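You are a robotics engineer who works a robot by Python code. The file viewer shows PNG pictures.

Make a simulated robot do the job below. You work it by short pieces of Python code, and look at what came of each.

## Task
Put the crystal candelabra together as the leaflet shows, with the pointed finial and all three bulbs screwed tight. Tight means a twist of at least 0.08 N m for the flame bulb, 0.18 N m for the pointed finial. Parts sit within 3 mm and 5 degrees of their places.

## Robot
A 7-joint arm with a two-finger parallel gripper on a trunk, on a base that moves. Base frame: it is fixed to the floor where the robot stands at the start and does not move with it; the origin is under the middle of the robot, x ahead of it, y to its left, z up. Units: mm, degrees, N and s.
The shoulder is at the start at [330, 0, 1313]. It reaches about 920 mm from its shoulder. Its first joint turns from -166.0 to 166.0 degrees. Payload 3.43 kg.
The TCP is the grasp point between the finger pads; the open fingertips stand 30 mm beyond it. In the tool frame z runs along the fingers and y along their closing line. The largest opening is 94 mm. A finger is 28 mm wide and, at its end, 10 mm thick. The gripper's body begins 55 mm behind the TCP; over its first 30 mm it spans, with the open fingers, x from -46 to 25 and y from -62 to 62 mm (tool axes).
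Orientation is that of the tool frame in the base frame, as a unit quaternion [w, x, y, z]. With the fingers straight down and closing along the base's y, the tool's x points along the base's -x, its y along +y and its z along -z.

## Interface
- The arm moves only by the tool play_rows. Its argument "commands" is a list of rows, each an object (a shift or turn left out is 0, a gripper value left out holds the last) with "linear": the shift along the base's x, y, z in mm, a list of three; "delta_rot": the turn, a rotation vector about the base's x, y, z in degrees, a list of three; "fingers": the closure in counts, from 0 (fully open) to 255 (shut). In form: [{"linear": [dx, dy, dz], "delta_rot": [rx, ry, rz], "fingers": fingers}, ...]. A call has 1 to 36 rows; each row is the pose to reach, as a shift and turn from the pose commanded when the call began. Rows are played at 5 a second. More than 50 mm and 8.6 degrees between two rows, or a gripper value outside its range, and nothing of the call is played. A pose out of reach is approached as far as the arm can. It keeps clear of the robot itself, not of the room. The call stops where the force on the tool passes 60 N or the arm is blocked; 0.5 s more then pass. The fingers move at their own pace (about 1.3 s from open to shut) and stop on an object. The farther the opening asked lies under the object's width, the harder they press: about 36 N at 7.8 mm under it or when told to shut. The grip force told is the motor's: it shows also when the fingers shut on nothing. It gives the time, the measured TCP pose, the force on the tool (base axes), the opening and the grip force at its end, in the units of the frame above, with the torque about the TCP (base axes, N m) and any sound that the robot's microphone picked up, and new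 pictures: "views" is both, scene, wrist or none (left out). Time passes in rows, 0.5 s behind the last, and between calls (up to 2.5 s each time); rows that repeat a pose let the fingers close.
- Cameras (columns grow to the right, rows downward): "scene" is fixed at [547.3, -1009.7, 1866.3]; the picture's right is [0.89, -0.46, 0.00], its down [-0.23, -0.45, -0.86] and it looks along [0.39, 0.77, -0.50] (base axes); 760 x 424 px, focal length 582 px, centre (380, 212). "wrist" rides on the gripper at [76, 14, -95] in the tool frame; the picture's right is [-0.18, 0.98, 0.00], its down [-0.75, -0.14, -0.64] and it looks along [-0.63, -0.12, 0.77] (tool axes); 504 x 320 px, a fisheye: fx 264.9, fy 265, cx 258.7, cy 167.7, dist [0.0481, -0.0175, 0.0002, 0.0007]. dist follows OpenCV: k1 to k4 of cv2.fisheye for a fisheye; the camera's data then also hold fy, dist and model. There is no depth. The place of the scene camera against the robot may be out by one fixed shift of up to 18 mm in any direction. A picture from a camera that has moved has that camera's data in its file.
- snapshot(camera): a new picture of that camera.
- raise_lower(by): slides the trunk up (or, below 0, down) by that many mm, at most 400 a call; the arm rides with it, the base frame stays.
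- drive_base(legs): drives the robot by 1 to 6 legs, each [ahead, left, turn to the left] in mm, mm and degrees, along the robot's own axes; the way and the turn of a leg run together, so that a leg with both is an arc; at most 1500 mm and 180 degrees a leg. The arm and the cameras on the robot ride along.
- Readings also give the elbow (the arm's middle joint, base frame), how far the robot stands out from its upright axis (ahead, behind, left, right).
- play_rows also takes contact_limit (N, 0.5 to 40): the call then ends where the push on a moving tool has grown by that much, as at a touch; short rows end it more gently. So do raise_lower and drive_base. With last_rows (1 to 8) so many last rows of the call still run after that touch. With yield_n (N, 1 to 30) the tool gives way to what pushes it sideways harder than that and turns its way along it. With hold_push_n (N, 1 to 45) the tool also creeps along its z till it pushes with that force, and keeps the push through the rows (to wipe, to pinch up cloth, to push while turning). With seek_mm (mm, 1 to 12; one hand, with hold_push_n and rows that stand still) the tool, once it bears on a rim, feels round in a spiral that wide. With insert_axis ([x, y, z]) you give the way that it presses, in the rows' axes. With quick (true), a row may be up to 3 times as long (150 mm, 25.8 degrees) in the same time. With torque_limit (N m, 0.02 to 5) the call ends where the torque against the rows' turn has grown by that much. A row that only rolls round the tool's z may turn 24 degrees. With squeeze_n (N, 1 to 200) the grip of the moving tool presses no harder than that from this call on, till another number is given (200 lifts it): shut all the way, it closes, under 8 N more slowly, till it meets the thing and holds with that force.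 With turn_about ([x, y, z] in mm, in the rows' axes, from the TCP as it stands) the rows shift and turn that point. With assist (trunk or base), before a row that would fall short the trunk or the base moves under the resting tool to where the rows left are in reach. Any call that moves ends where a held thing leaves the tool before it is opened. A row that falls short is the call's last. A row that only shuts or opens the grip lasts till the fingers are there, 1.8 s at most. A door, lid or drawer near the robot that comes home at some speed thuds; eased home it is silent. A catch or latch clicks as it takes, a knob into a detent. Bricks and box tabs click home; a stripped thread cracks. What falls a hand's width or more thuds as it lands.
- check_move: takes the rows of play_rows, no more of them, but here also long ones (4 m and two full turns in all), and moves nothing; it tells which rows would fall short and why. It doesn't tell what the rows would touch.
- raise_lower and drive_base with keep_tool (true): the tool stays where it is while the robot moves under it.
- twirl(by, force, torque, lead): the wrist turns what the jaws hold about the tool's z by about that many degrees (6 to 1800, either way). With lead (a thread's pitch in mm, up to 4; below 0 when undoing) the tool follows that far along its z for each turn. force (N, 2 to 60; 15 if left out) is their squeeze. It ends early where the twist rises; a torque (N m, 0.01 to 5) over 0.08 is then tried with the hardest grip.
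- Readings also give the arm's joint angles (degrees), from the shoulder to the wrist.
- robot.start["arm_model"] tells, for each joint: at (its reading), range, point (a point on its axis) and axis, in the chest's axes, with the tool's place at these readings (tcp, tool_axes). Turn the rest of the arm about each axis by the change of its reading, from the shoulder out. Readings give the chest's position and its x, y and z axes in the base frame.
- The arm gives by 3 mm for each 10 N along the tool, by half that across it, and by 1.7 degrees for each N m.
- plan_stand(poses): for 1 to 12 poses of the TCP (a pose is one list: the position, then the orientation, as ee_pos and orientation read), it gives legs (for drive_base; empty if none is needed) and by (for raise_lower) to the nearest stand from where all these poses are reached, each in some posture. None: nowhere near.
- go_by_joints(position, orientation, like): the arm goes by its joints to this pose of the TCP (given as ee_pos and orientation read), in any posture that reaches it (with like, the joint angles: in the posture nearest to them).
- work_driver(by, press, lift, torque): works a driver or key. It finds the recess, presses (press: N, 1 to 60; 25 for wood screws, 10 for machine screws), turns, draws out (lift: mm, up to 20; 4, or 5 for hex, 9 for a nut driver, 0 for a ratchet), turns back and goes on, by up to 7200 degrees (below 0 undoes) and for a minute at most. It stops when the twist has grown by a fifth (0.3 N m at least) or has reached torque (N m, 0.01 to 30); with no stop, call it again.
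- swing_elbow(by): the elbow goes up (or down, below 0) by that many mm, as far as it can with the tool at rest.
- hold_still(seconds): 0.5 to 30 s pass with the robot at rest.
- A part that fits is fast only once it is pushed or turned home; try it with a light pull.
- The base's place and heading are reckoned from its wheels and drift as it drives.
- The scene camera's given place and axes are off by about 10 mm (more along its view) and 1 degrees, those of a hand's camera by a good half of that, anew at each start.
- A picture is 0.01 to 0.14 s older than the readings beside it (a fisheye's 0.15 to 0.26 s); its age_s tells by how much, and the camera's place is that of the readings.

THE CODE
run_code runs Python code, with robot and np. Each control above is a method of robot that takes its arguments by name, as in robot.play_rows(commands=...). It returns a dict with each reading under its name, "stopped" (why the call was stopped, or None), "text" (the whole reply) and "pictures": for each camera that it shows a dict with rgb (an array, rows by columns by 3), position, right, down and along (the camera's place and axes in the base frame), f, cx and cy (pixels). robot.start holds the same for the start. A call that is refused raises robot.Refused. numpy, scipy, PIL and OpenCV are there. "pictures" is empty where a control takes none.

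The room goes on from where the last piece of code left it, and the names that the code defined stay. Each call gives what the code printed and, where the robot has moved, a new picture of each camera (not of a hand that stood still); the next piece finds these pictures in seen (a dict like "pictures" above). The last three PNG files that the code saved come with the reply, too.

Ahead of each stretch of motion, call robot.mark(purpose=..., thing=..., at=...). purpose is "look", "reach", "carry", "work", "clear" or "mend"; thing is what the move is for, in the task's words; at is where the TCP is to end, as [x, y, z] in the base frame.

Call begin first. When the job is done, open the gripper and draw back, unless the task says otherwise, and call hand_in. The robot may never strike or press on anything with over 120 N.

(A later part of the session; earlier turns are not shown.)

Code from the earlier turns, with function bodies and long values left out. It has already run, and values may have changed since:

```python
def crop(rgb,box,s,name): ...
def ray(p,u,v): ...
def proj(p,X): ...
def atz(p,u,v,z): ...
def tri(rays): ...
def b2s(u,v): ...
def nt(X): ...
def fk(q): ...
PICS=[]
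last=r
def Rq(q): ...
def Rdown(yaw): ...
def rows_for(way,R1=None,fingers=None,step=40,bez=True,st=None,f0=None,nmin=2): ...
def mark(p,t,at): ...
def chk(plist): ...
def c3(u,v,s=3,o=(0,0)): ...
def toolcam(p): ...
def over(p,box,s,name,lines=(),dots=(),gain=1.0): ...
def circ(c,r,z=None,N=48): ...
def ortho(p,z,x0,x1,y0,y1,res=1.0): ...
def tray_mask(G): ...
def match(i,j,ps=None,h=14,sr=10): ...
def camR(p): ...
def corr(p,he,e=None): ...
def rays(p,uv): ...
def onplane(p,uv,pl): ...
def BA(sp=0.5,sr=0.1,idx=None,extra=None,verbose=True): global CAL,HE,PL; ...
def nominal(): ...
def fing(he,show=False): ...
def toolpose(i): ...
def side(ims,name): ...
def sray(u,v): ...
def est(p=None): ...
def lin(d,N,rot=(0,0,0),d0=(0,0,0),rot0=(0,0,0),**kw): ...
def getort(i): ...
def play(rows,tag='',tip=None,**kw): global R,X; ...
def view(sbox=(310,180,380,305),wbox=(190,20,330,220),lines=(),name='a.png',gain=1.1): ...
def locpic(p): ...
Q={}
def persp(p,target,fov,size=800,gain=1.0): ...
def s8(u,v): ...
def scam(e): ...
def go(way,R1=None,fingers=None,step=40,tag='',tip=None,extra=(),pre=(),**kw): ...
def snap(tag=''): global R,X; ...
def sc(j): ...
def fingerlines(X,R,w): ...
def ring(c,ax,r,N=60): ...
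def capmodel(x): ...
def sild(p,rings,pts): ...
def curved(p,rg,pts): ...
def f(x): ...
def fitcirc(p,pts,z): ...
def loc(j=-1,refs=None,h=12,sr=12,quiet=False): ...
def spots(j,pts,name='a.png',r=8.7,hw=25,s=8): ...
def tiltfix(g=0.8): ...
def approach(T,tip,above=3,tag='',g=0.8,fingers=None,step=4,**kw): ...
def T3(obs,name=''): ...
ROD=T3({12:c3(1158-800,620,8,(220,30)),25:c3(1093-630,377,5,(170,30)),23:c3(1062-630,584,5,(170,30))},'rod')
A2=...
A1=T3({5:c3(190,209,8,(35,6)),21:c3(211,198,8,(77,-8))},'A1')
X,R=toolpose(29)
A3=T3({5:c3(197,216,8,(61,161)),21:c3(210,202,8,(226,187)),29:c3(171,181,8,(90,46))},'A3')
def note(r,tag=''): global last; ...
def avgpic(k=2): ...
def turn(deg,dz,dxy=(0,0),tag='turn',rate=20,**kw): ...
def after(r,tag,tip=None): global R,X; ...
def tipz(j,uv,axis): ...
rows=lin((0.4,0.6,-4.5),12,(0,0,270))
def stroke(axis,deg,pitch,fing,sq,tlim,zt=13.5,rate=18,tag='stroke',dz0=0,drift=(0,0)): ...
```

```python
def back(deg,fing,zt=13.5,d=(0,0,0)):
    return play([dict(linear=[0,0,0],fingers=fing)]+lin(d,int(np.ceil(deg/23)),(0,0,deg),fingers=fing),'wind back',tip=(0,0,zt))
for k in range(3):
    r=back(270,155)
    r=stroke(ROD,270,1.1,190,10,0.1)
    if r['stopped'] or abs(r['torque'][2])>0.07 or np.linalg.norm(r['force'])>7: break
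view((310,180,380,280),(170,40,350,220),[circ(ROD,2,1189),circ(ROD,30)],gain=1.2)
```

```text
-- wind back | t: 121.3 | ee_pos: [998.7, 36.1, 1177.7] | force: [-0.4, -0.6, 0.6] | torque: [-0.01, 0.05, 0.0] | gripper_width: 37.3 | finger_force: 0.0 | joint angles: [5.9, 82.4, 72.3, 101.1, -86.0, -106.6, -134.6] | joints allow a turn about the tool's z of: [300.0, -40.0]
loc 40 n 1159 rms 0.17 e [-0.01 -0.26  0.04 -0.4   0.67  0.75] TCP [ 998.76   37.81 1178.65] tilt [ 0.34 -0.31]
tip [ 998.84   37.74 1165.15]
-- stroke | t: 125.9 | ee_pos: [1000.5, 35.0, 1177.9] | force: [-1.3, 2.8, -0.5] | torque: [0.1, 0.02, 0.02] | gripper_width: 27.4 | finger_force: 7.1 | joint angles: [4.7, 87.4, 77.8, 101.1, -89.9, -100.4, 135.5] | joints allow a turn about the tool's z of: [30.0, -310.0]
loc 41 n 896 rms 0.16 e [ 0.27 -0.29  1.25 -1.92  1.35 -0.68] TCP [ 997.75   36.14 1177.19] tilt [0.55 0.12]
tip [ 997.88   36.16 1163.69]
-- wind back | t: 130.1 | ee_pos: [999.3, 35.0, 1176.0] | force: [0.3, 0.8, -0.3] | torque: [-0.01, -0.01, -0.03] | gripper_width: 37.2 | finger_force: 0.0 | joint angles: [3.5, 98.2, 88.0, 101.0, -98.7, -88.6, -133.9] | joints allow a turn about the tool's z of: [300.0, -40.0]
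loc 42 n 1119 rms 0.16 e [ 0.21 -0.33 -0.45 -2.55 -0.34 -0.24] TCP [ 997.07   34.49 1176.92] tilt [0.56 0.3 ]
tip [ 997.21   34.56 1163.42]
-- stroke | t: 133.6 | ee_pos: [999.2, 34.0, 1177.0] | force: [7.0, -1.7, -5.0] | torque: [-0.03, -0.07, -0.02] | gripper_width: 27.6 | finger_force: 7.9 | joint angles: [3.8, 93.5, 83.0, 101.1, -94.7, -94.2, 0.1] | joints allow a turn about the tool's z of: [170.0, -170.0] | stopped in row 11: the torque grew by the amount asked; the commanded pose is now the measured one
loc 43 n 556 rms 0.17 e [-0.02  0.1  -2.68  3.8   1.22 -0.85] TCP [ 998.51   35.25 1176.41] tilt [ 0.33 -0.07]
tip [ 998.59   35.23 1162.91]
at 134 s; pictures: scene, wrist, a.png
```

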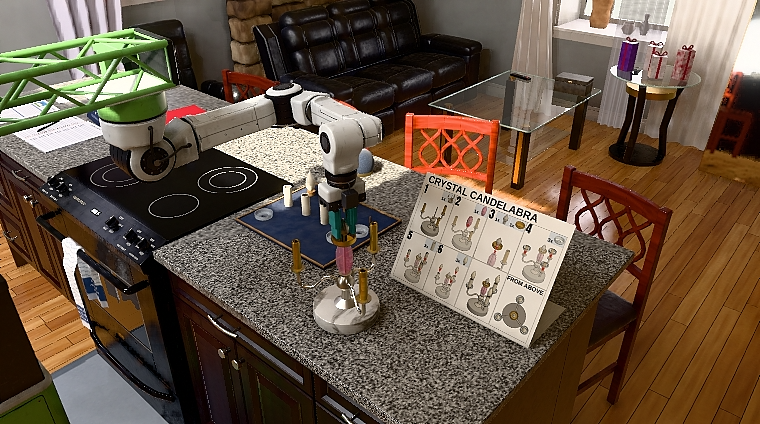

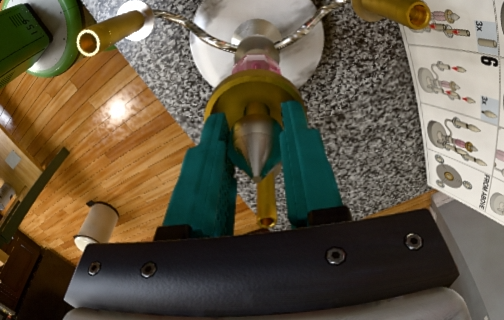

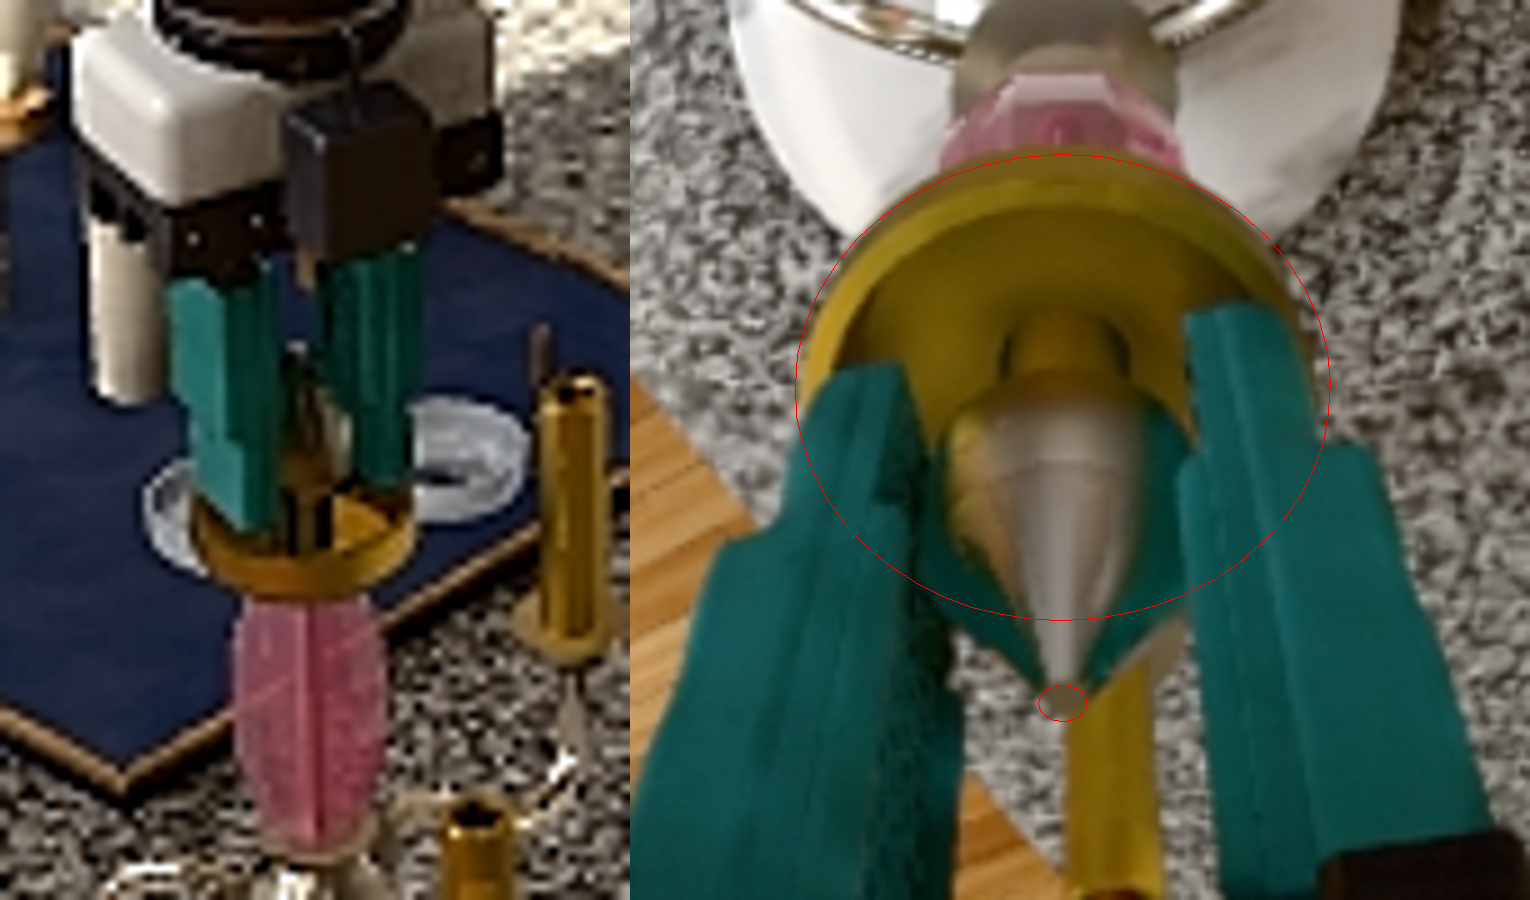

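```python
rows=lin((2.6,-0.4,-1.7),1);rows+=[dict(rows[-1],fingers=200)]+lin((2.6,-0.4,-1.7),2,(0,0,-5),d0=(2.6,-0.4,-1.7),fingers=200)
r=note(robot.play_rows(commands=rows,squeeze_n=25),'firm')
for k in range(8):
    if r['torque'][2]>=0.25 or np.linalg.norm(r['force'][:2])>7: break
    r=note(robot.play_rows(commands=lin((0,0,0),1,(0,0,-4))),'tighten')
after(r,'tight')
view((310,180,380,280),(170,40,350,220),[circ(ROD,2,1189),circ(ROD,30)],gain=1.2);spots(len(PICS)-1,[A1,A2,A3],'b.png')
```

```text
-- firm | t: 134.9 | ee_pos: [999.3, 34.0, 1177.0] | force: [2.3, 0.2, -0.4] | torque: [-0.03, -0.07, 0.09] | gripper_width: 26.8 | finger_force: 19.5 | joint angles: [3.9, 93.2, 82.8, 101.0, -94.6, -94.5, 4.8] | joints allow a turn about the tool's z of: [160.0, -180.0]
-- tighten | t: 135.4 | ee_pos: [999.3, 34.0, 1177.0] | force: [2.2, 1.3, 1.2] | torque: [-0.06, -0.1, 0.1] | gripper_width: 26.8 | finger_force: 19.3 | joint angles: [3.8, 92.8, 82.6, 101.0, -94.4, -94.7, 8.8] | joints allow a turn about the tool's z of: [160.0, -180.0]
-- tighten | t: 135.9 | ee_pos: [999.2, 34.0, 1177.0] | force: [3.3, 0.6, -0.3] | torque: [-0.02, 0.07, 0.16] | gripper_width: 26.8 | finger_force: 19.9 | joint angles: [3.9, 92.7, 82.4, 101.0, -94.3, -95.0, 12.7] | joints allow a turn about the tool's z of: [160.0, -180.0]
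-- tighten | t: 136.5 | ee_pos: [999.2, 34.0, 1177.0] | force: [4.4, 0.4, 0.2] | torque: [0.0, 0.09, 0.19] | gripper_width: 26.8 | finger_force: 20.2 | joint angles: [3.9, 92.5, 82.2, 101.0, -94.1, -95.2, 16.7] | joints allow a turn about the tool's z of: [150.0, -190.0]
-- tighten | t: 137.0 | ee_pos: [999.1, 34.0, 1177.0] | force: [2.9, 0.6, 0.7] | torque: [0.06, 0.1, 0.21] | gripper_width: 26.8 | finger_force: 20.2 | joint angles: [3.9, 92.7, 82.4, 101.0, -94.3, -95.0, 20.7] | joints allow a turn about the tool's z of: [150.0, -190.0]
-- tighten | t: 137.6 | ee_pos: [999.1, 33.7, 1176.9] | force: [0.1, 1.5, 0.0] | torque: [0.06, 0.1, 0.16] | gripper_width: 26.8 | finger_force: 19.9 | joint angles: [4.1, 92.5, 82.2, 100.8, -94.3, -95.3, 24.9] | joints allow a turn about the tool's z of: [140.0, -200.0]
-- tighten | t: 138.4 | ee_pos: [998.9, 33.5, 1176.9] | force: [-2.7, -1.0, 0.6] | torque: [0.02, 0.04, 0.13] | gripper_width: 26.8 | finger_force: 19.3 | joint angles: [3.9, 92.1, 81.9, 100.9, -94.1, -95.4, 29.1] | joints allow a turn about the tool's z of: [140.0, -200.0]
-- tighten | t: 138.9 | ee_pos: [999.8, 34.4, 1177.1] | force: [-1.6, -0.1, -0.5] | torque: [-0.02, 0.04, 0.24] | gripper_width: 27.0 | finger_force: 19.5 | joint angles: [3.9, 92.6, 82.5, 100.9, -94.4, -94.7, 32.7] | joints allow a turn about the tool's z of: [140.0, -200.0]
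-- tighten | t: 139.4 | ee_pos: [999.7, 34.6, 1177.1] | force: [-2.4, 0.0, 1.8] | torque: [-0.01, 0.05, 0.26] | gripper_width: 26.9 | finger_force: 19.6 | joint angles: [3.9, 92.4, 82.3, 100.9, -94.2, -95.0, 36.7] | joints allow a turn about the tool's z of: [130.0, -210.0]
-- tight | t: 139.4 | ee_pos: [999.7, 34.6, 1177.1] | force: [-2.4, 0.0, 1.8] | torque: [-0.01, 0.05, 0.26] | gripper_width: 26.9 | finger_force: 19.6 | joint angles: [3.9, 92.4, 82.3, 100.9, -94.2, -95.0, 36.7] | joints allow a turn about the tool's z of: [130.0, -210.0]
loc 44 n 880 rms 0.16 e [ 0.04  0.16  0.83 -2.18  0.92 -1.09] TCP [ 997.75   34.64 1176.51] tilt [ 0.06 -0.23]
yaw -120.3
spot 75 104
spot 317 -98
spot 312 177
at 139 s; pictures: scene, wrist, a.png, b.png
```

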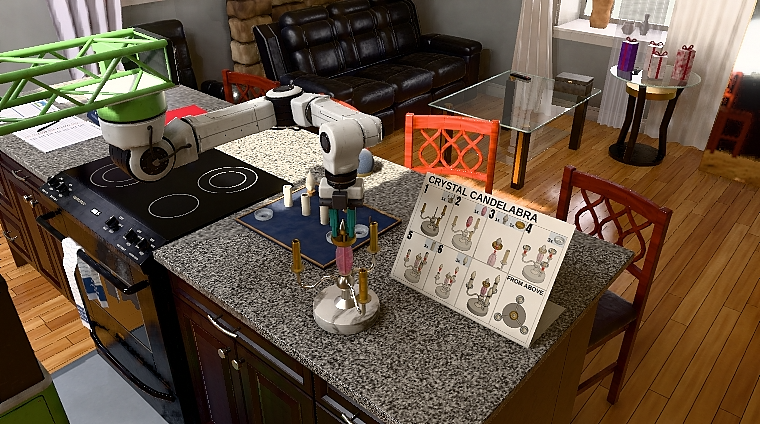

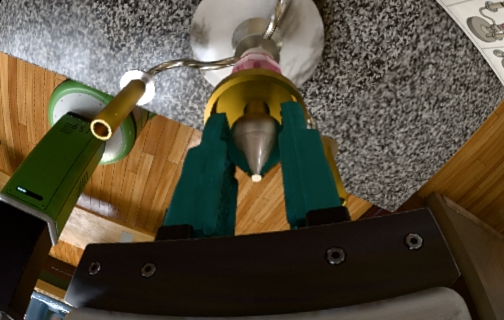

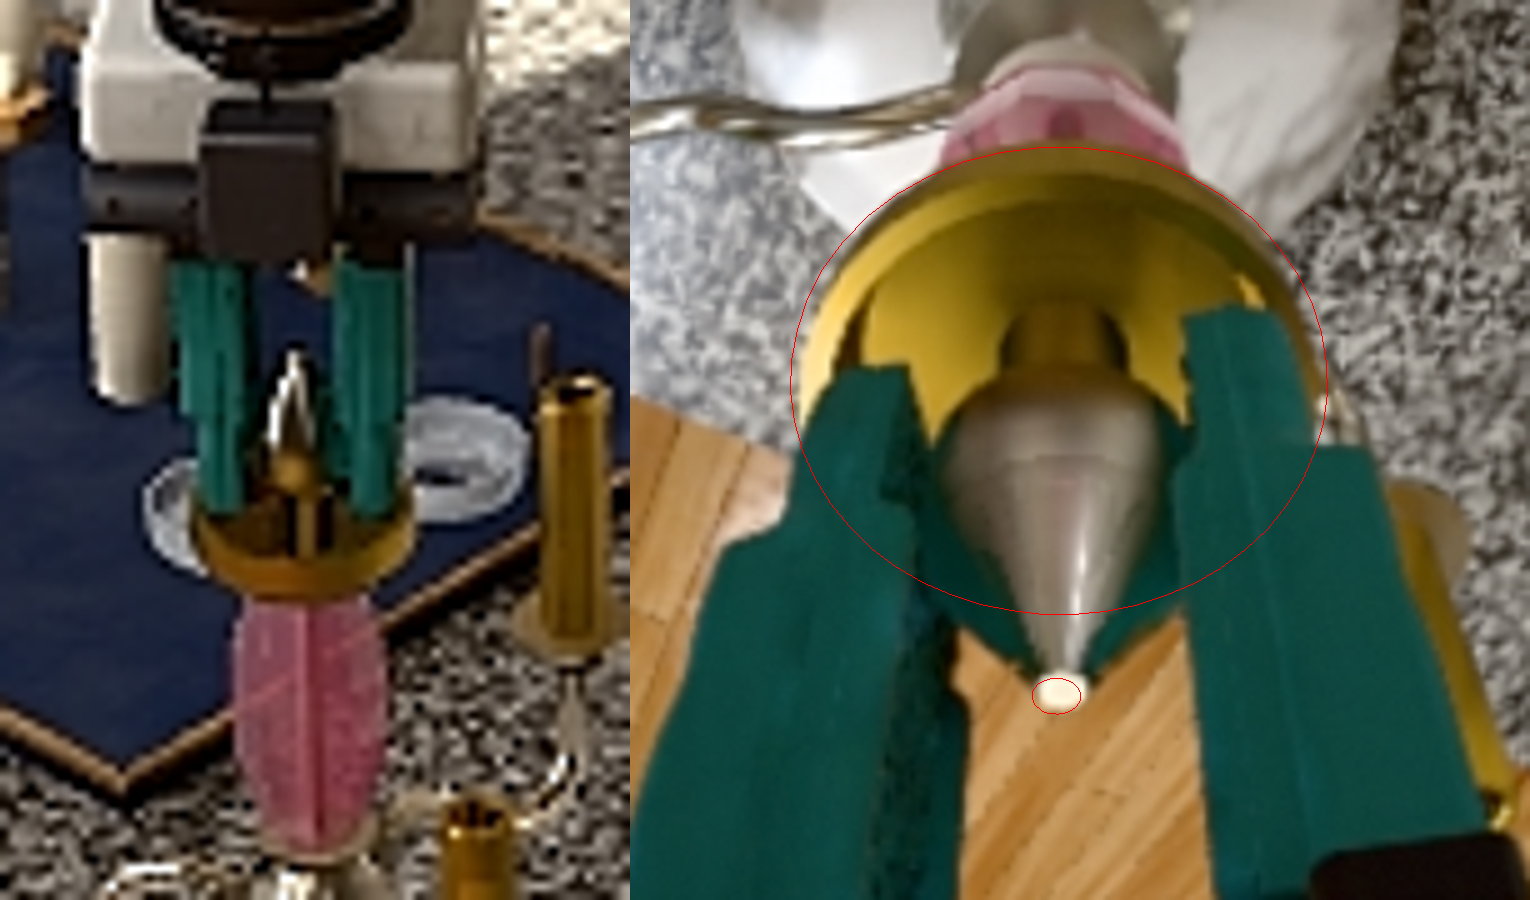

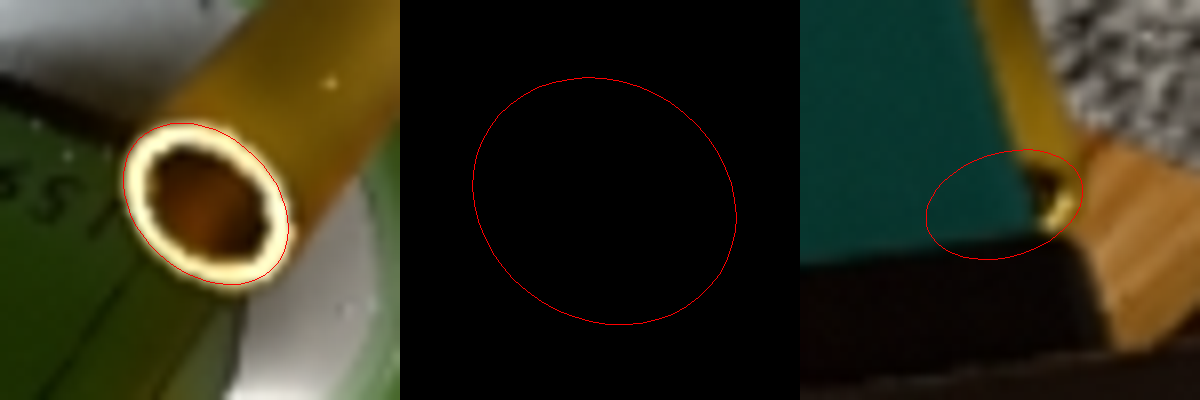

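```python
r=note(robot.play_rows(commands=lin((0,0,0),2,(0,0,-5))),'tighten')
mark('clear','pointed finial',ROD+[0,0,95])
r=play([dict(linear=[0,0,0],fingers=150)]+lin((0,0,58),4,(0,0,28),fingers=40),'finial clear')
Q['dishB']=T3({2:c3(561,423),3:c3(534,87),4:(134,52)},'dishB')
Q['dishC']=T3({1:c3(852,226),26:(391,42),28:(408,47)},'dishC')
Q['dishA']=atz(CAL[2],*c3(500,261),Q['dishB'][2]);print(Q['dishA'])
ZT=923.2
def dl(c): return [circ(c,9.5,ZT),circ(c,9.5,ZT+6),circ(c,29.5,ZT+17),circ(c,29.5,ZT+6)]
side([over(CAL[4],(70,0,190,120),7,None,dl(Q['dishB'])),over(CAL[28],(355,0,475,120),7,None,dl(Q['dishC']))],'a.png')
loc(16)
side([over(CAL[16],(110,170,190,245),10,None,dl(Q['dishA'])),over(CAL[11],(370,105,490,250),5.2,None,[circ(A2,8.7),circ(A2,17,1045),circ(A2,8.7,1045)])],'b.png')
X,R=toolpose(len(PICS)-1)
```

```text
-- tighten | t: 140.2 | ee_pos: [999.2, 35.5, 1176.4] | force: [1.9, -0.2, 3.7] | torque: [-0.05, -0.04, 0.22] | gripper_width: 26.9 | finger_force: 20.0 | joint angles: [4.0, 92.2, 82.1, 100.9, -94.0, -95.4, 41.6] | joints allow a turn about the tool's z of: [130.0, -210.0]
-- finial clear | t: 141.9 | ee_pos: [999.1, 34.4, 1233.9] | force: [-0.3, 0.1, -0.4] | torque: [-0.02, 0.0, 0.02] | gripper_width: 78.8 | finger_force: 0.0 | joint angles: [4.1, 97.7, 78.3, 98.7, -99.8, -98.3, 14.8] | joints allow a turn about the tool's z of: [160.0, -190.0]
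loc 45 n 893 rms 0.20 e [ 0.05  0.08 -0.54  0.24 -0.86 -0.93] TCP [ 997.78   34.31 1232.65] tilt [ 0.21 -0.13]
dishB [1178.37  342.44  927.25] [0.14 0.04 0.18]
dishC [953.06 570.2  929.7 ] [0.48 0.35 0.14]
[1103.44  343.61  927.25]
loc 16 n 82 rms 0.05 e [-0.03 -0.01 -0.07 -0.52  0.16  0.62] TCP [1018.36  463.59 1000.34] tilt [0.01 0.03]
at 142 s; pictures: scene, wrist, a.png, b.png
```

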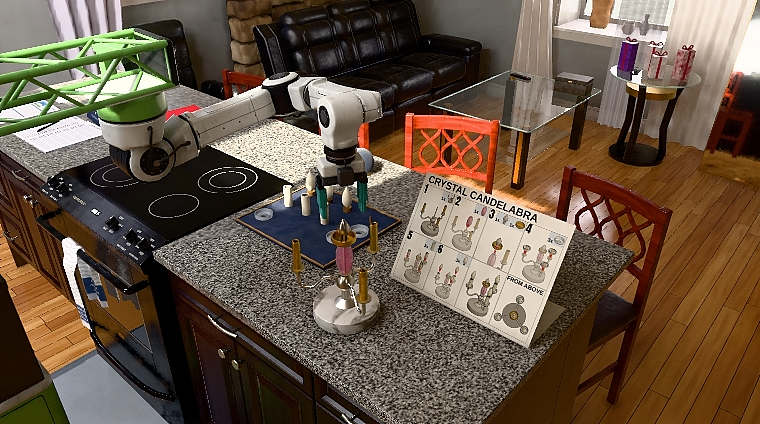

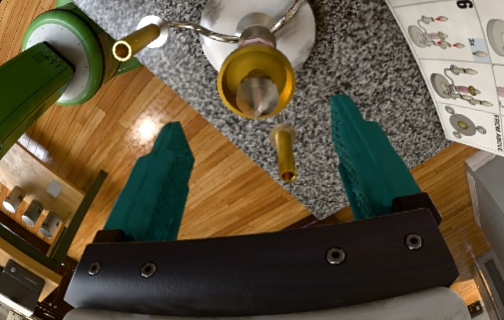

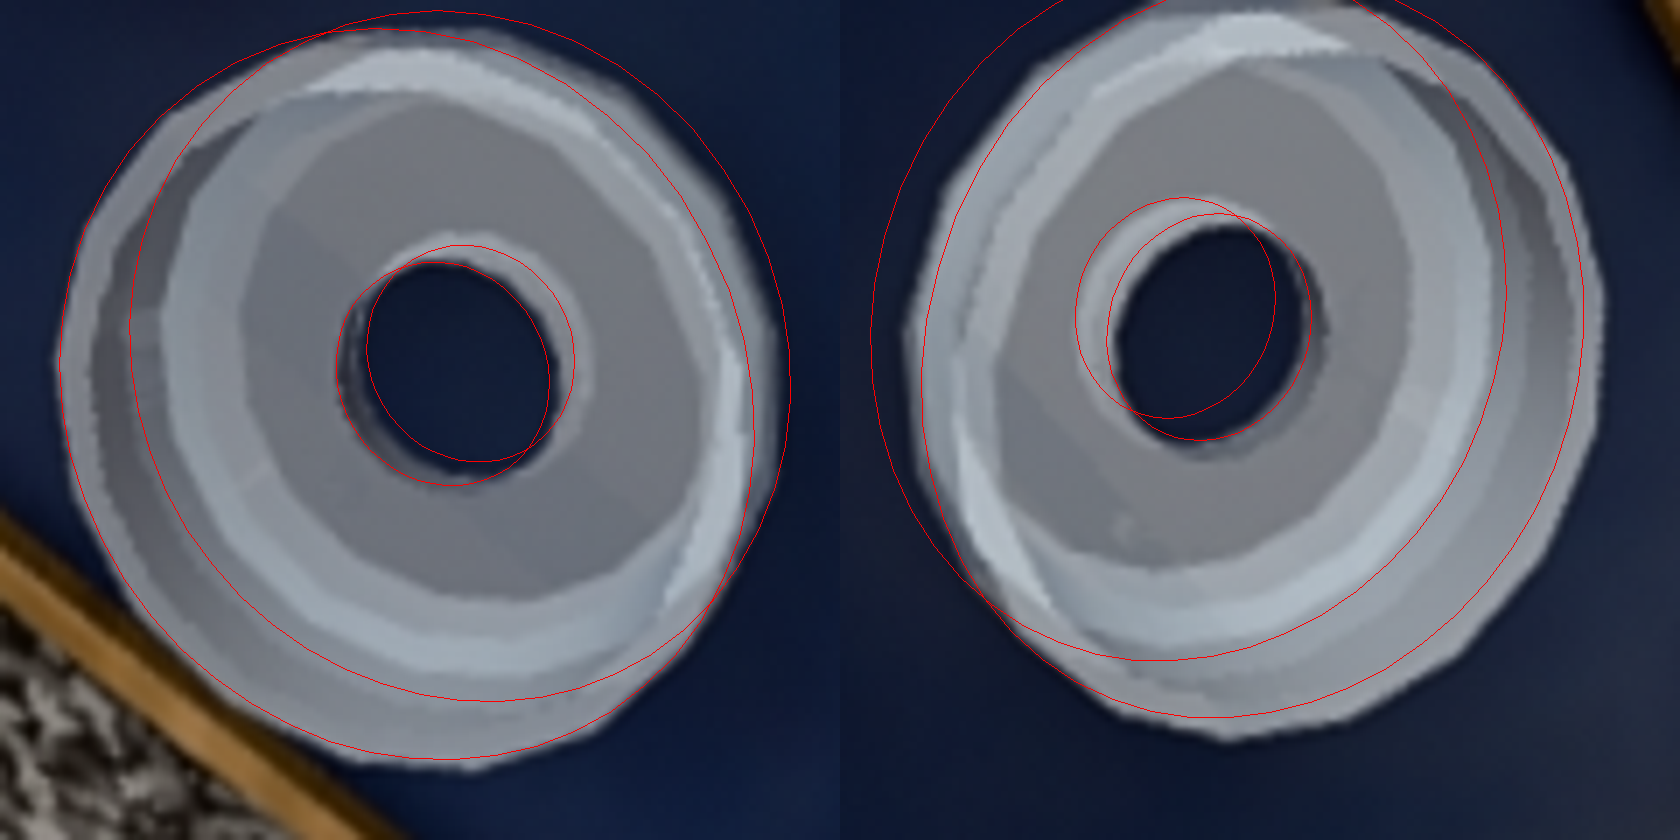

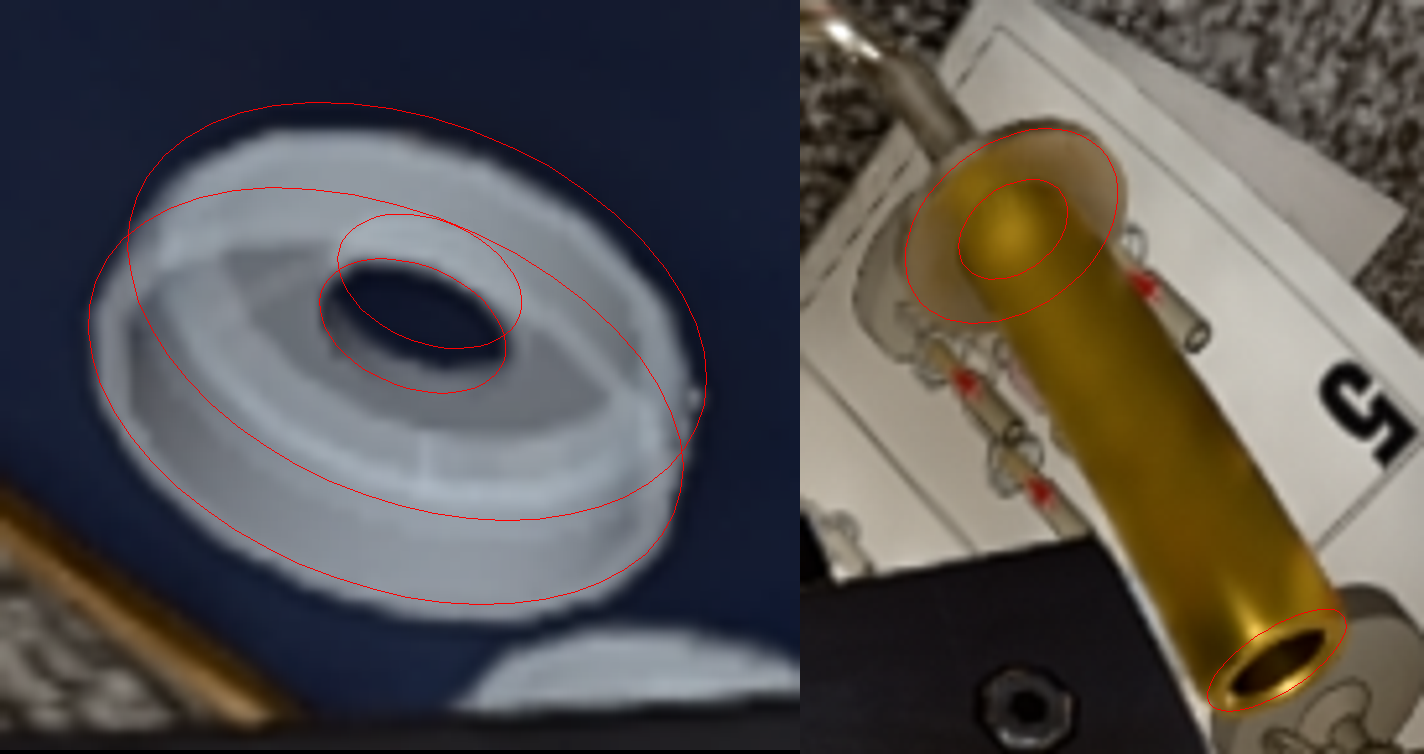

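```python
def dl(c): return [circ(c,9.7,ZT+4),circ(c,30.5,ZT+18.5)]
c=np.array([1104,343.4,956.])
mark('reach','glass dish',c)
r=go([(1030,140,1240),c+[0,0,170],c+[0,0,70],c+[0,0,22]],Rdown(0),fingers=40,step=42,tag='dishA above')
view((300,170,380,270),(170,30,350,210),dl(c),gain=1.2)
```

```text
-- dishA above | t: 146.5 | ee_pos: [1105.6, 342.5, 981.7] | force: [-0.2, -0.1, -0.3] | torque: [0.03, -0.02, -0.01] | gripper_width: 78.8 | finger_force: 0.1 | joint angles: [-33.8, 76.3, 97.8, 91.7, -77.2, -81.7, -39.0] | joints allow a turn about the tool's z of: [210.0, -140.0]
loc 46 n 408 rms 0.11 e [-0.08  0.03  0.03 -0.36  0.65  0.26] TCP [1104.38  343.15  982.02] tilt [0.43 0.14]
target err [ 0.38 -0.25  4.02]
at 146 s; pictures: scene, wrist, a.png
```

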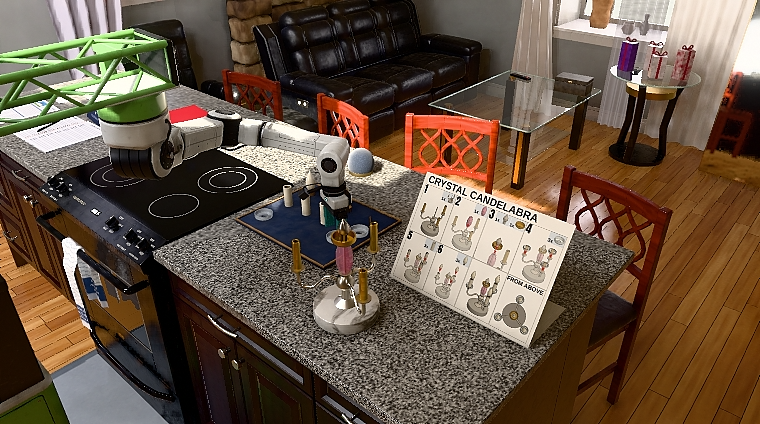

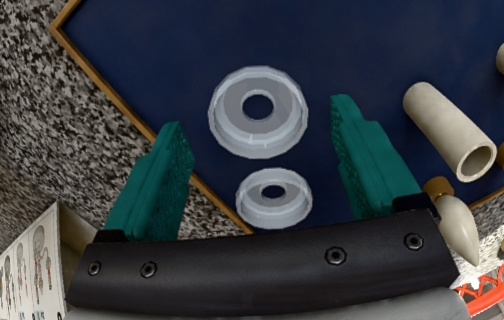

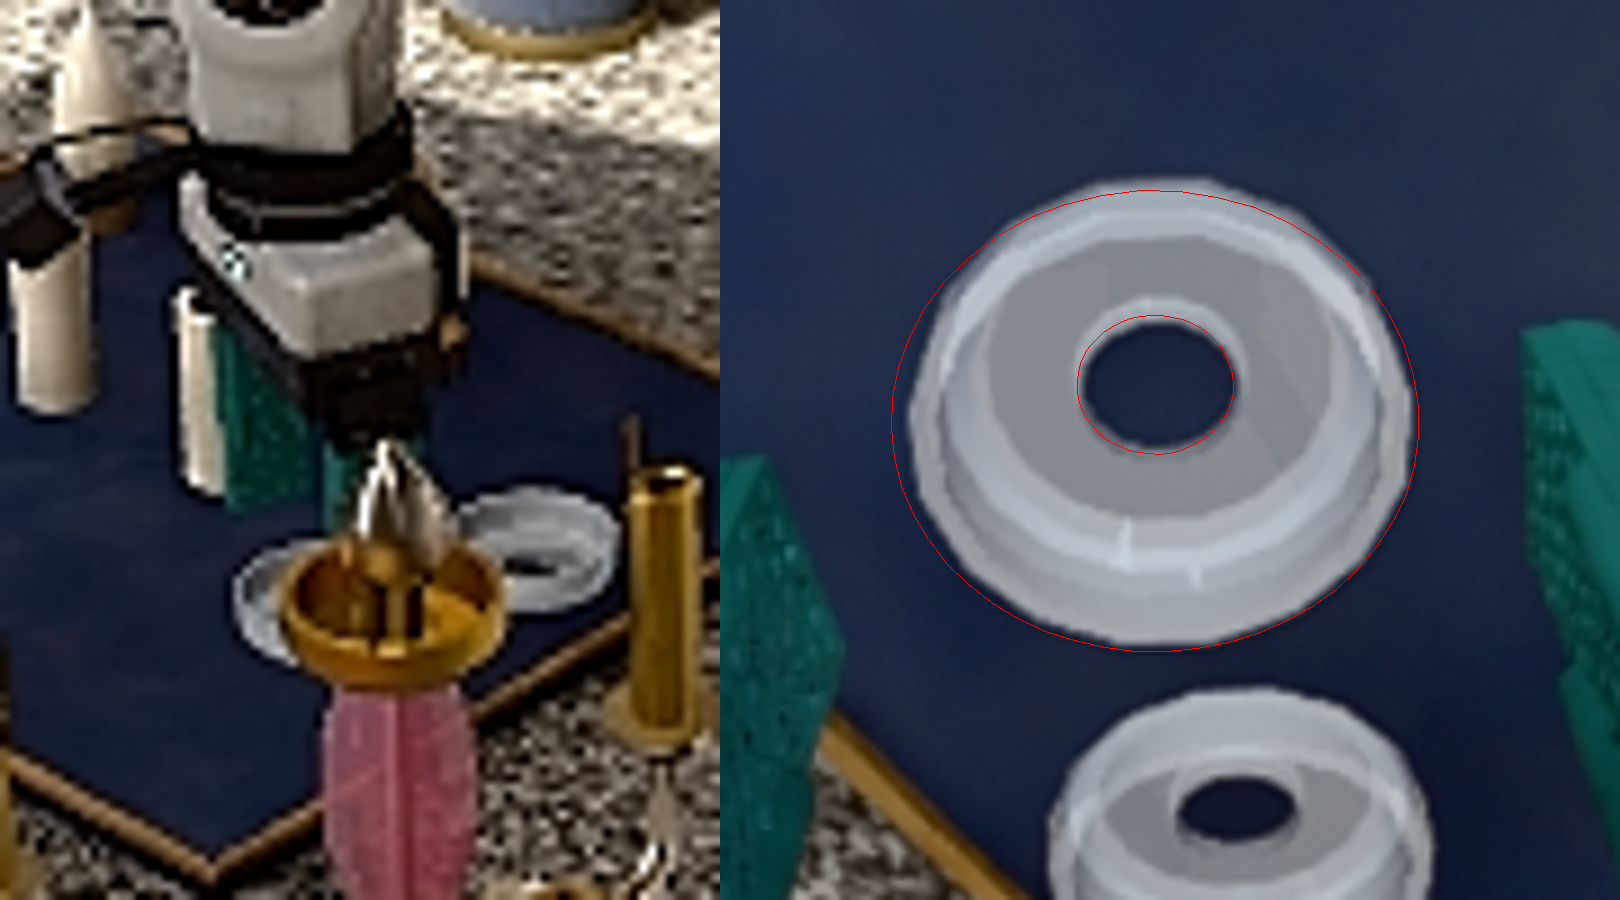

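```python
Q['dishA']=T3({2:c3(500,261),46:c3(1159-720,384,5,(170,30)),16:c3(423,316,10,(110,170))},'dishA')
def dl(c): return [circ(c,9.5,ZT+4),circ(c,29.5,ZT+18)]
def pick_dish(c):
    T=np.array([c[0],c[1],ZT])
    r,err=approach(T,(0,0,33),3.5,'dish around',fingers=62,step=7)
    if np.linalg.norm(err[:2])>3: return None
    rows=lin(err*[0.8,0.8,0.9],2,fingers=78);rows+=[dict(rows[-1],fingers=112)]
    r=play(rows,'dish grip',tip=(0,0,33),squeeze_n=7.5)
    print('dish in tool',R.inv().apply(T-X));return r
r=pick_dish(Q['dishA'])
view((300,170,380,270),(170,50,350,230),dl(Q['dishA']),gain=1.2)
```

```text
dishA [1103.47  343.99  927.61] [0.26 0.04 0.27]
-- dish around | t: 147.7 | ee_pos: [1103.1, 343.7, 957.6] | force: [-0.4, -0.7, 0.6] | torque: [-0.03, -0.01, 0.01] | gripper_width: 72.5 | finger_force: 0.1 | joint angles: [-33.6, 74.5, 99.4, 89.9, -76.2, -79.9, -37.9] | joints allow a turn about the tool's z of: [210.0, -150.0]
loc 47 n 233 rms 0.10 e [-0.08  0.04 -0.02 -0.25 -0.33  0.14] TCP [1103.13  344.01  959.58] tilt [-0.1  -0.25]
tip [1103.07  343.87  926.58]
ERR [ 0.4   0.12 -3.38] in tool [-0.41  0.14  3.38]
-- dish grip | t: 149.5 | ee_pos: [1104.0, 344.5, 953.9] | force: [0.3, -0.2, 0.4] | torque: [-0.02, 0.03, 0.0] | gripper_width: 56.1 | finger_force: 9.5 | joint angles: [-33.4, 74.3, 99.5, 89.5, -75.9, -80.0, -37.9] | joints allow a turn about the tool's z of: [210.0, -150.0]
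loc 48 n 240 rms 0.10 e [-0.21  0.01 -0.01 -0.45 -0.09 -0.01] TCP [1103.79  344.28  956.25] tilt [-0.13 -0.03]
tip [1103.72  344.26  923.25]
dish in tool [ 0.25 -0.27 33.05]
at 150 s; pictures: scene, wrist, a.png
```

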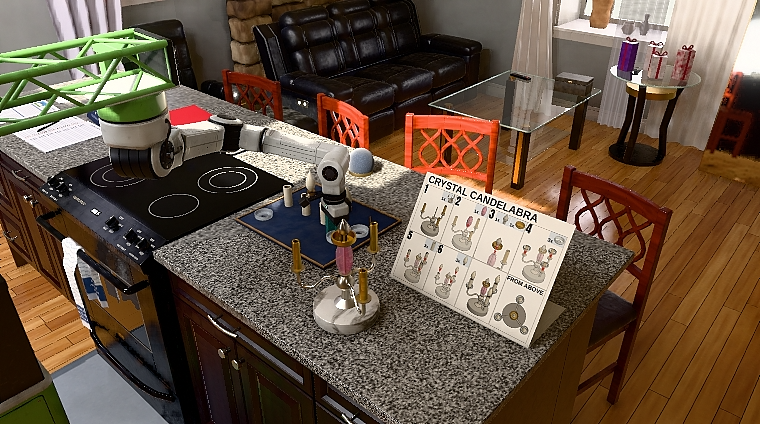

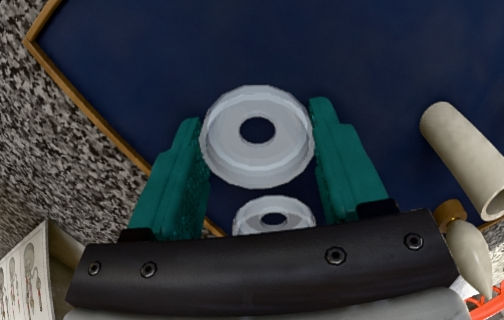

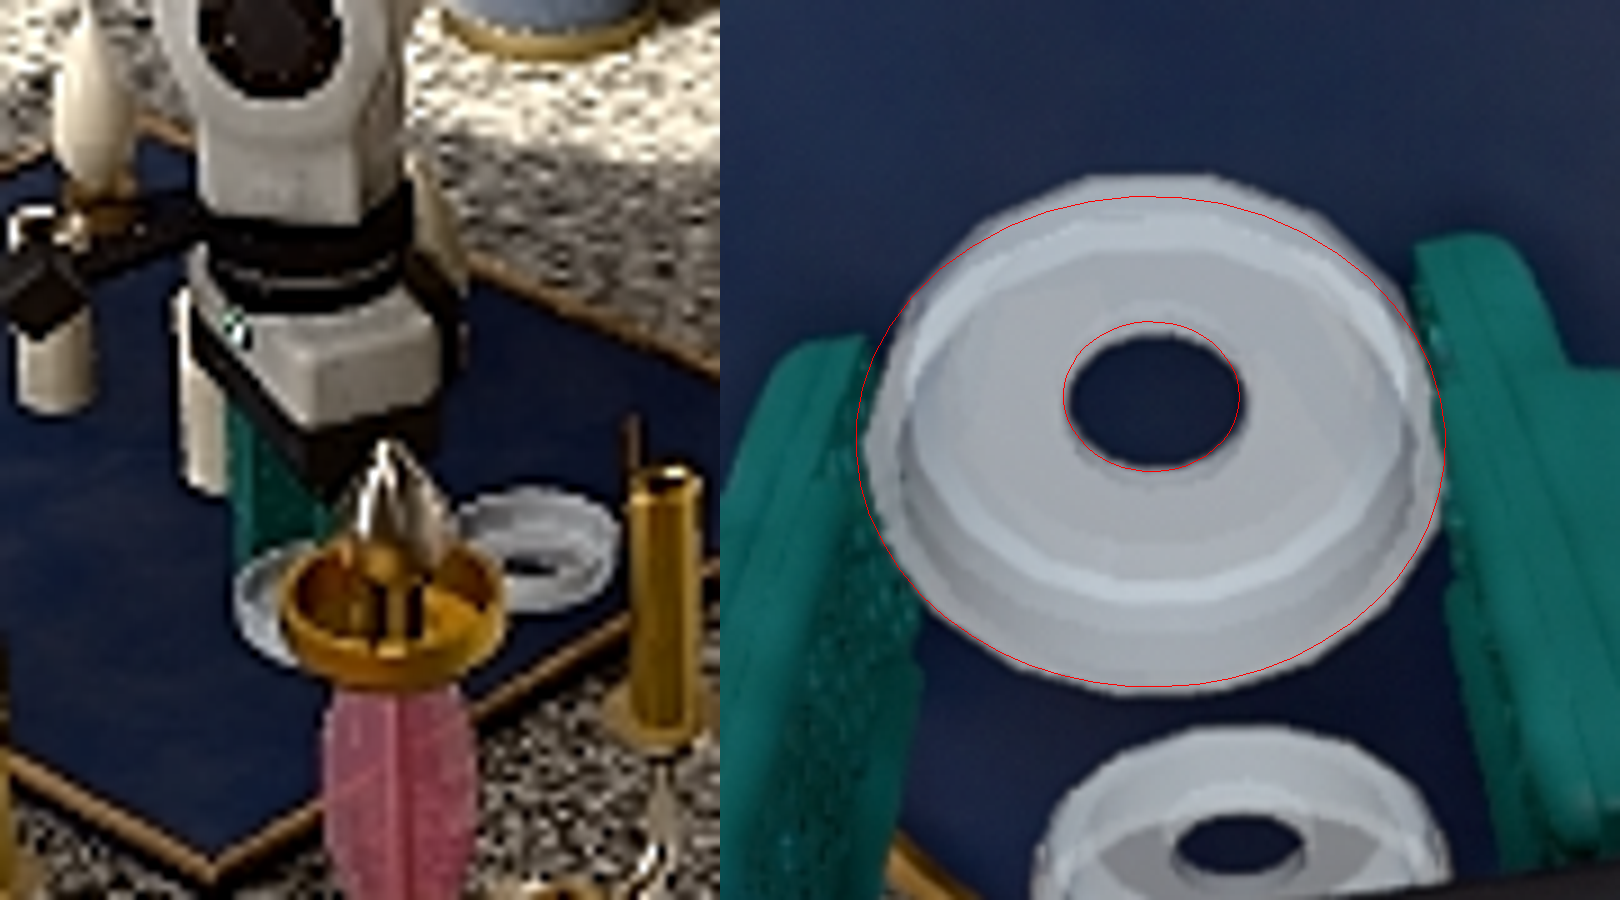

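```python
TIP=np.array([-0.3,0.15,33.])
def sl(A): return [circ(A,8.7),circ(A,17,1045)]
def carry(A,yaw,thing,via,zend,clear=12,up=110,step=36,fingers=None):
    R1=Rdown(yaw);tg=A+[0,0,clear]-R1.apply(TIP)
    mark('carry',thing,(A[0],A[1],zend))
    return go([X+[0,0,up]]+[np.array(v,float) for v in via]+[tg+[0,0,40],tg],R1,fingers=fingers,step=step,tag=thing+' above',tip=TIP)
r=carry(A3,30,'glass dish',[(1080,230,1255),(1005,-70,1260)],1078,fingers=116)
view((325,215,405,325),(170,20,350,200),sl(A3),gain=1.1)
```

```text
-- glass dish above | t: 155.5 | ee_pos: [992.4, -77.3, 1162.7] | force: [-0.8, -0.3, -0.1] | torque: [0.0, 0.01, 0.02] | gripper_width: 56.1 | finger_force: 9.2 | joint angles: [21.1, 95.5, 88.1, 85.7, -95.6, -90.4, -116.0] | joints allow a turn about the tool's z of: [280.0, -60.0]
loc 49 n 923 rms 0.17 e [-0.07 -0.14  0.04 -0.37  1.45 -0.64] TCP [ 992.48  -77.62 1162.32] tilt [ 0.28 -0.04]
tip [ 992.83  -77.37 1129.32]
target err [ 0.68  0.76 -2.51]
at 156 s; pictures: scene, wrist, a.png
```

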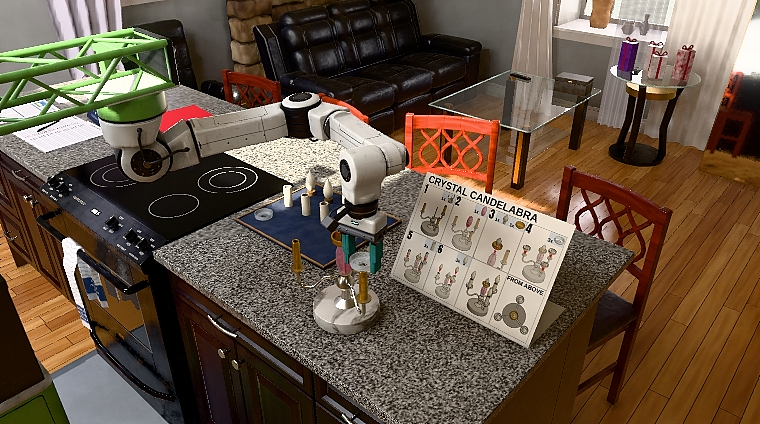

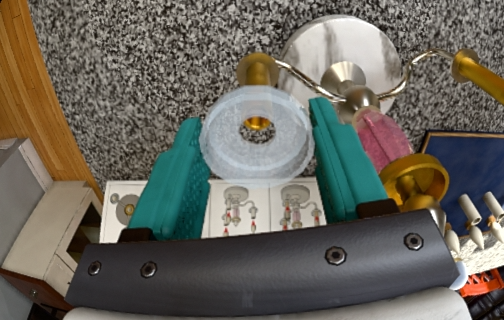

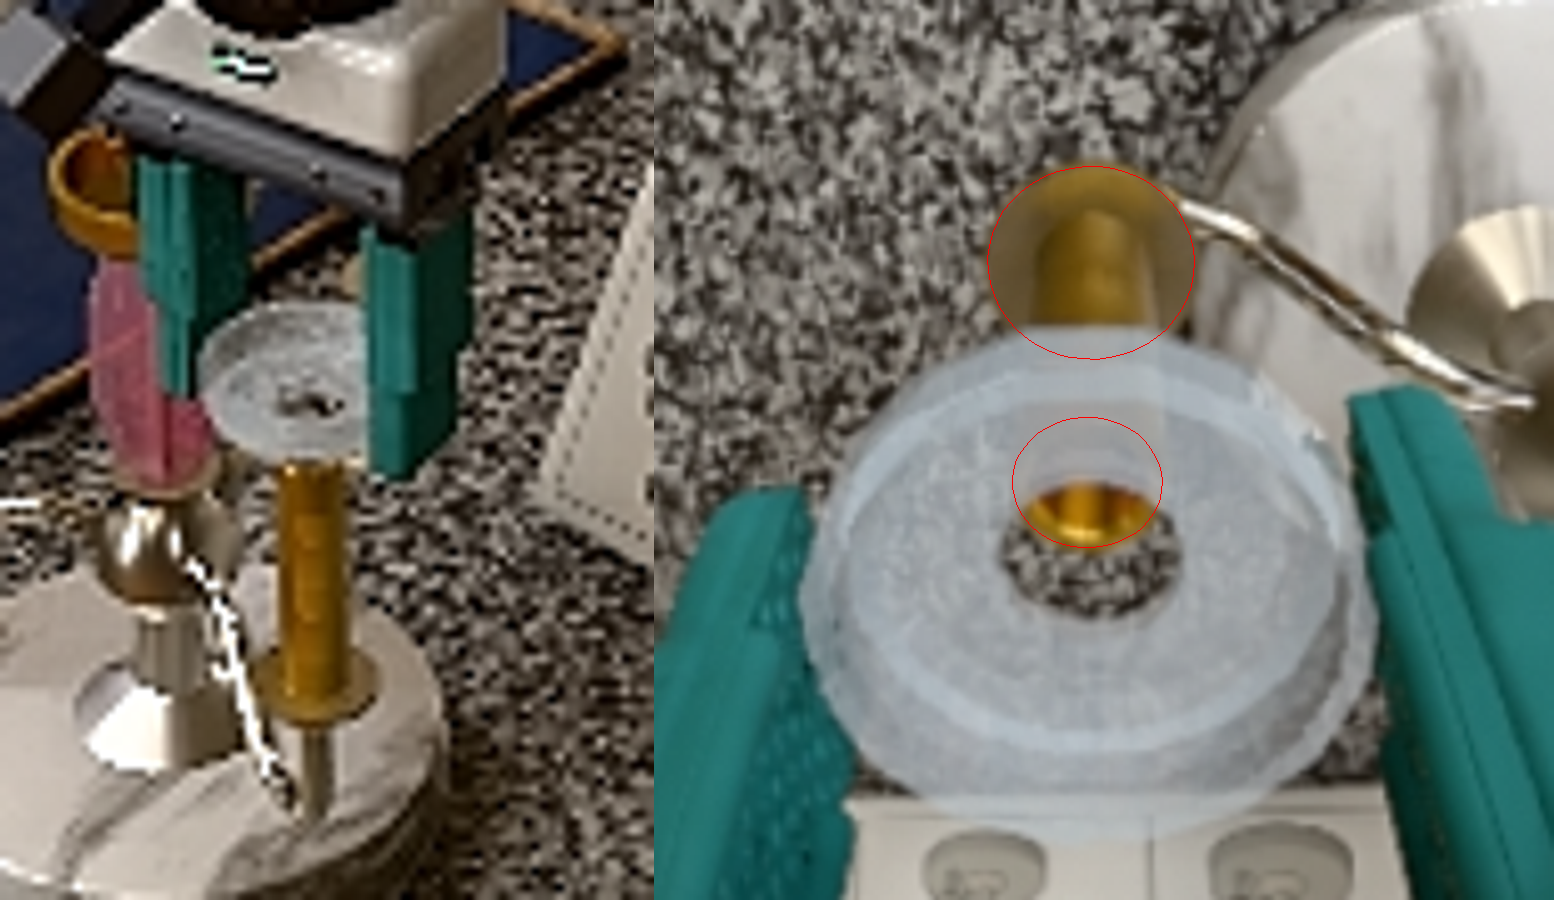

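```python
def thread(A,tip,zend,first=14,tol=1.6,tag='thread'):
    err=A-(X+R.apply(tip));r=last
    for k in range(3):
        if np.linalg.norm(err[:2])<(tol if k else 1.2): break
        r,err=approach(A,tip,4 if k==0 else 2.5,tag+' near',g=0.6)
    else: return None
    d1=np.r_[err[:2]*0.8,min(0,err[2]+2)];d2=np.r_[err[:2]*0.8,err[2]-first]
    r=play(lin(d1,2)+lin(d2,int(first/3)+1,d0=d1),tag+' on',tip=tip,contact_limit=5)
    if r['stopped'] or np.linalg.norm(r['force'])>4.5: return None
    err=np.r_[A[:2],zend]-(X+R.apply(tip));e=err[:2]*0.7+np.array(r['force'][:2])*0.25
    d1=np.r_[e,-5];d2=np.r_[e,err[2]]
    r=play(lin(d1,1)+lin(d2,int(abs(err[2])/5),d0=d1),tag+' down',tip=tip,contact_limit=7)
    return r
r=thread(A3,TIP,1046.5,tag='dish')
view((325,215,405,325),(170,40,350,240),sl(A3),gain=1.1)
```

```text
-- dish on | t: 157.4 | ee_pos: [992.1, -78.4, 1139.5] | force: [2.1, -0.6, 0.1] | torque: [0.02, -0.08, 0.02] | gripper_width: 56.1 | finger_force: 9.8 | joint angles: [21.4, 93.5, 89.3, 86.0, -93.6, -89.0, -116.4] | joints allow a turn about the tool's z of: [280.0, -50.0]
loc 50 n 867 rms 0.17 e [ 0.02 -0.09  0.06 -1.39  1.78  1.05] TCP [ 991.59  -77.95 1140.99] tilt [ 0.35 -0.07]
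tip [ 991.97  -77.72 1107.99]
-- dish down | t: 160.5 | ee_pos: [993.0, -79.2, 1078.3] | force: [0.4, 0.2, -0.5] | torque: [0.03, 0.02, 0.03] | gripper_width: 56.1 | finger_force: 8.9 | joint angles: [21.7, 88.9, 93.6, 85.5, -89.5, -84.5, -116.2] | joints allow a turn about the tool's z of: [280.0, -50.0]
loc 51 n 706 rms 0.17 e [-0.12 -0.15 -0.04 -1.53 -0.27 -0.33] TCP [ 992.31  -78.   1078.53] tilt [ 0.21 -0.06]
tip [ 992.62  -77.76 1045.53]
at 161 s; pictures: scene, wrist, a.png
```

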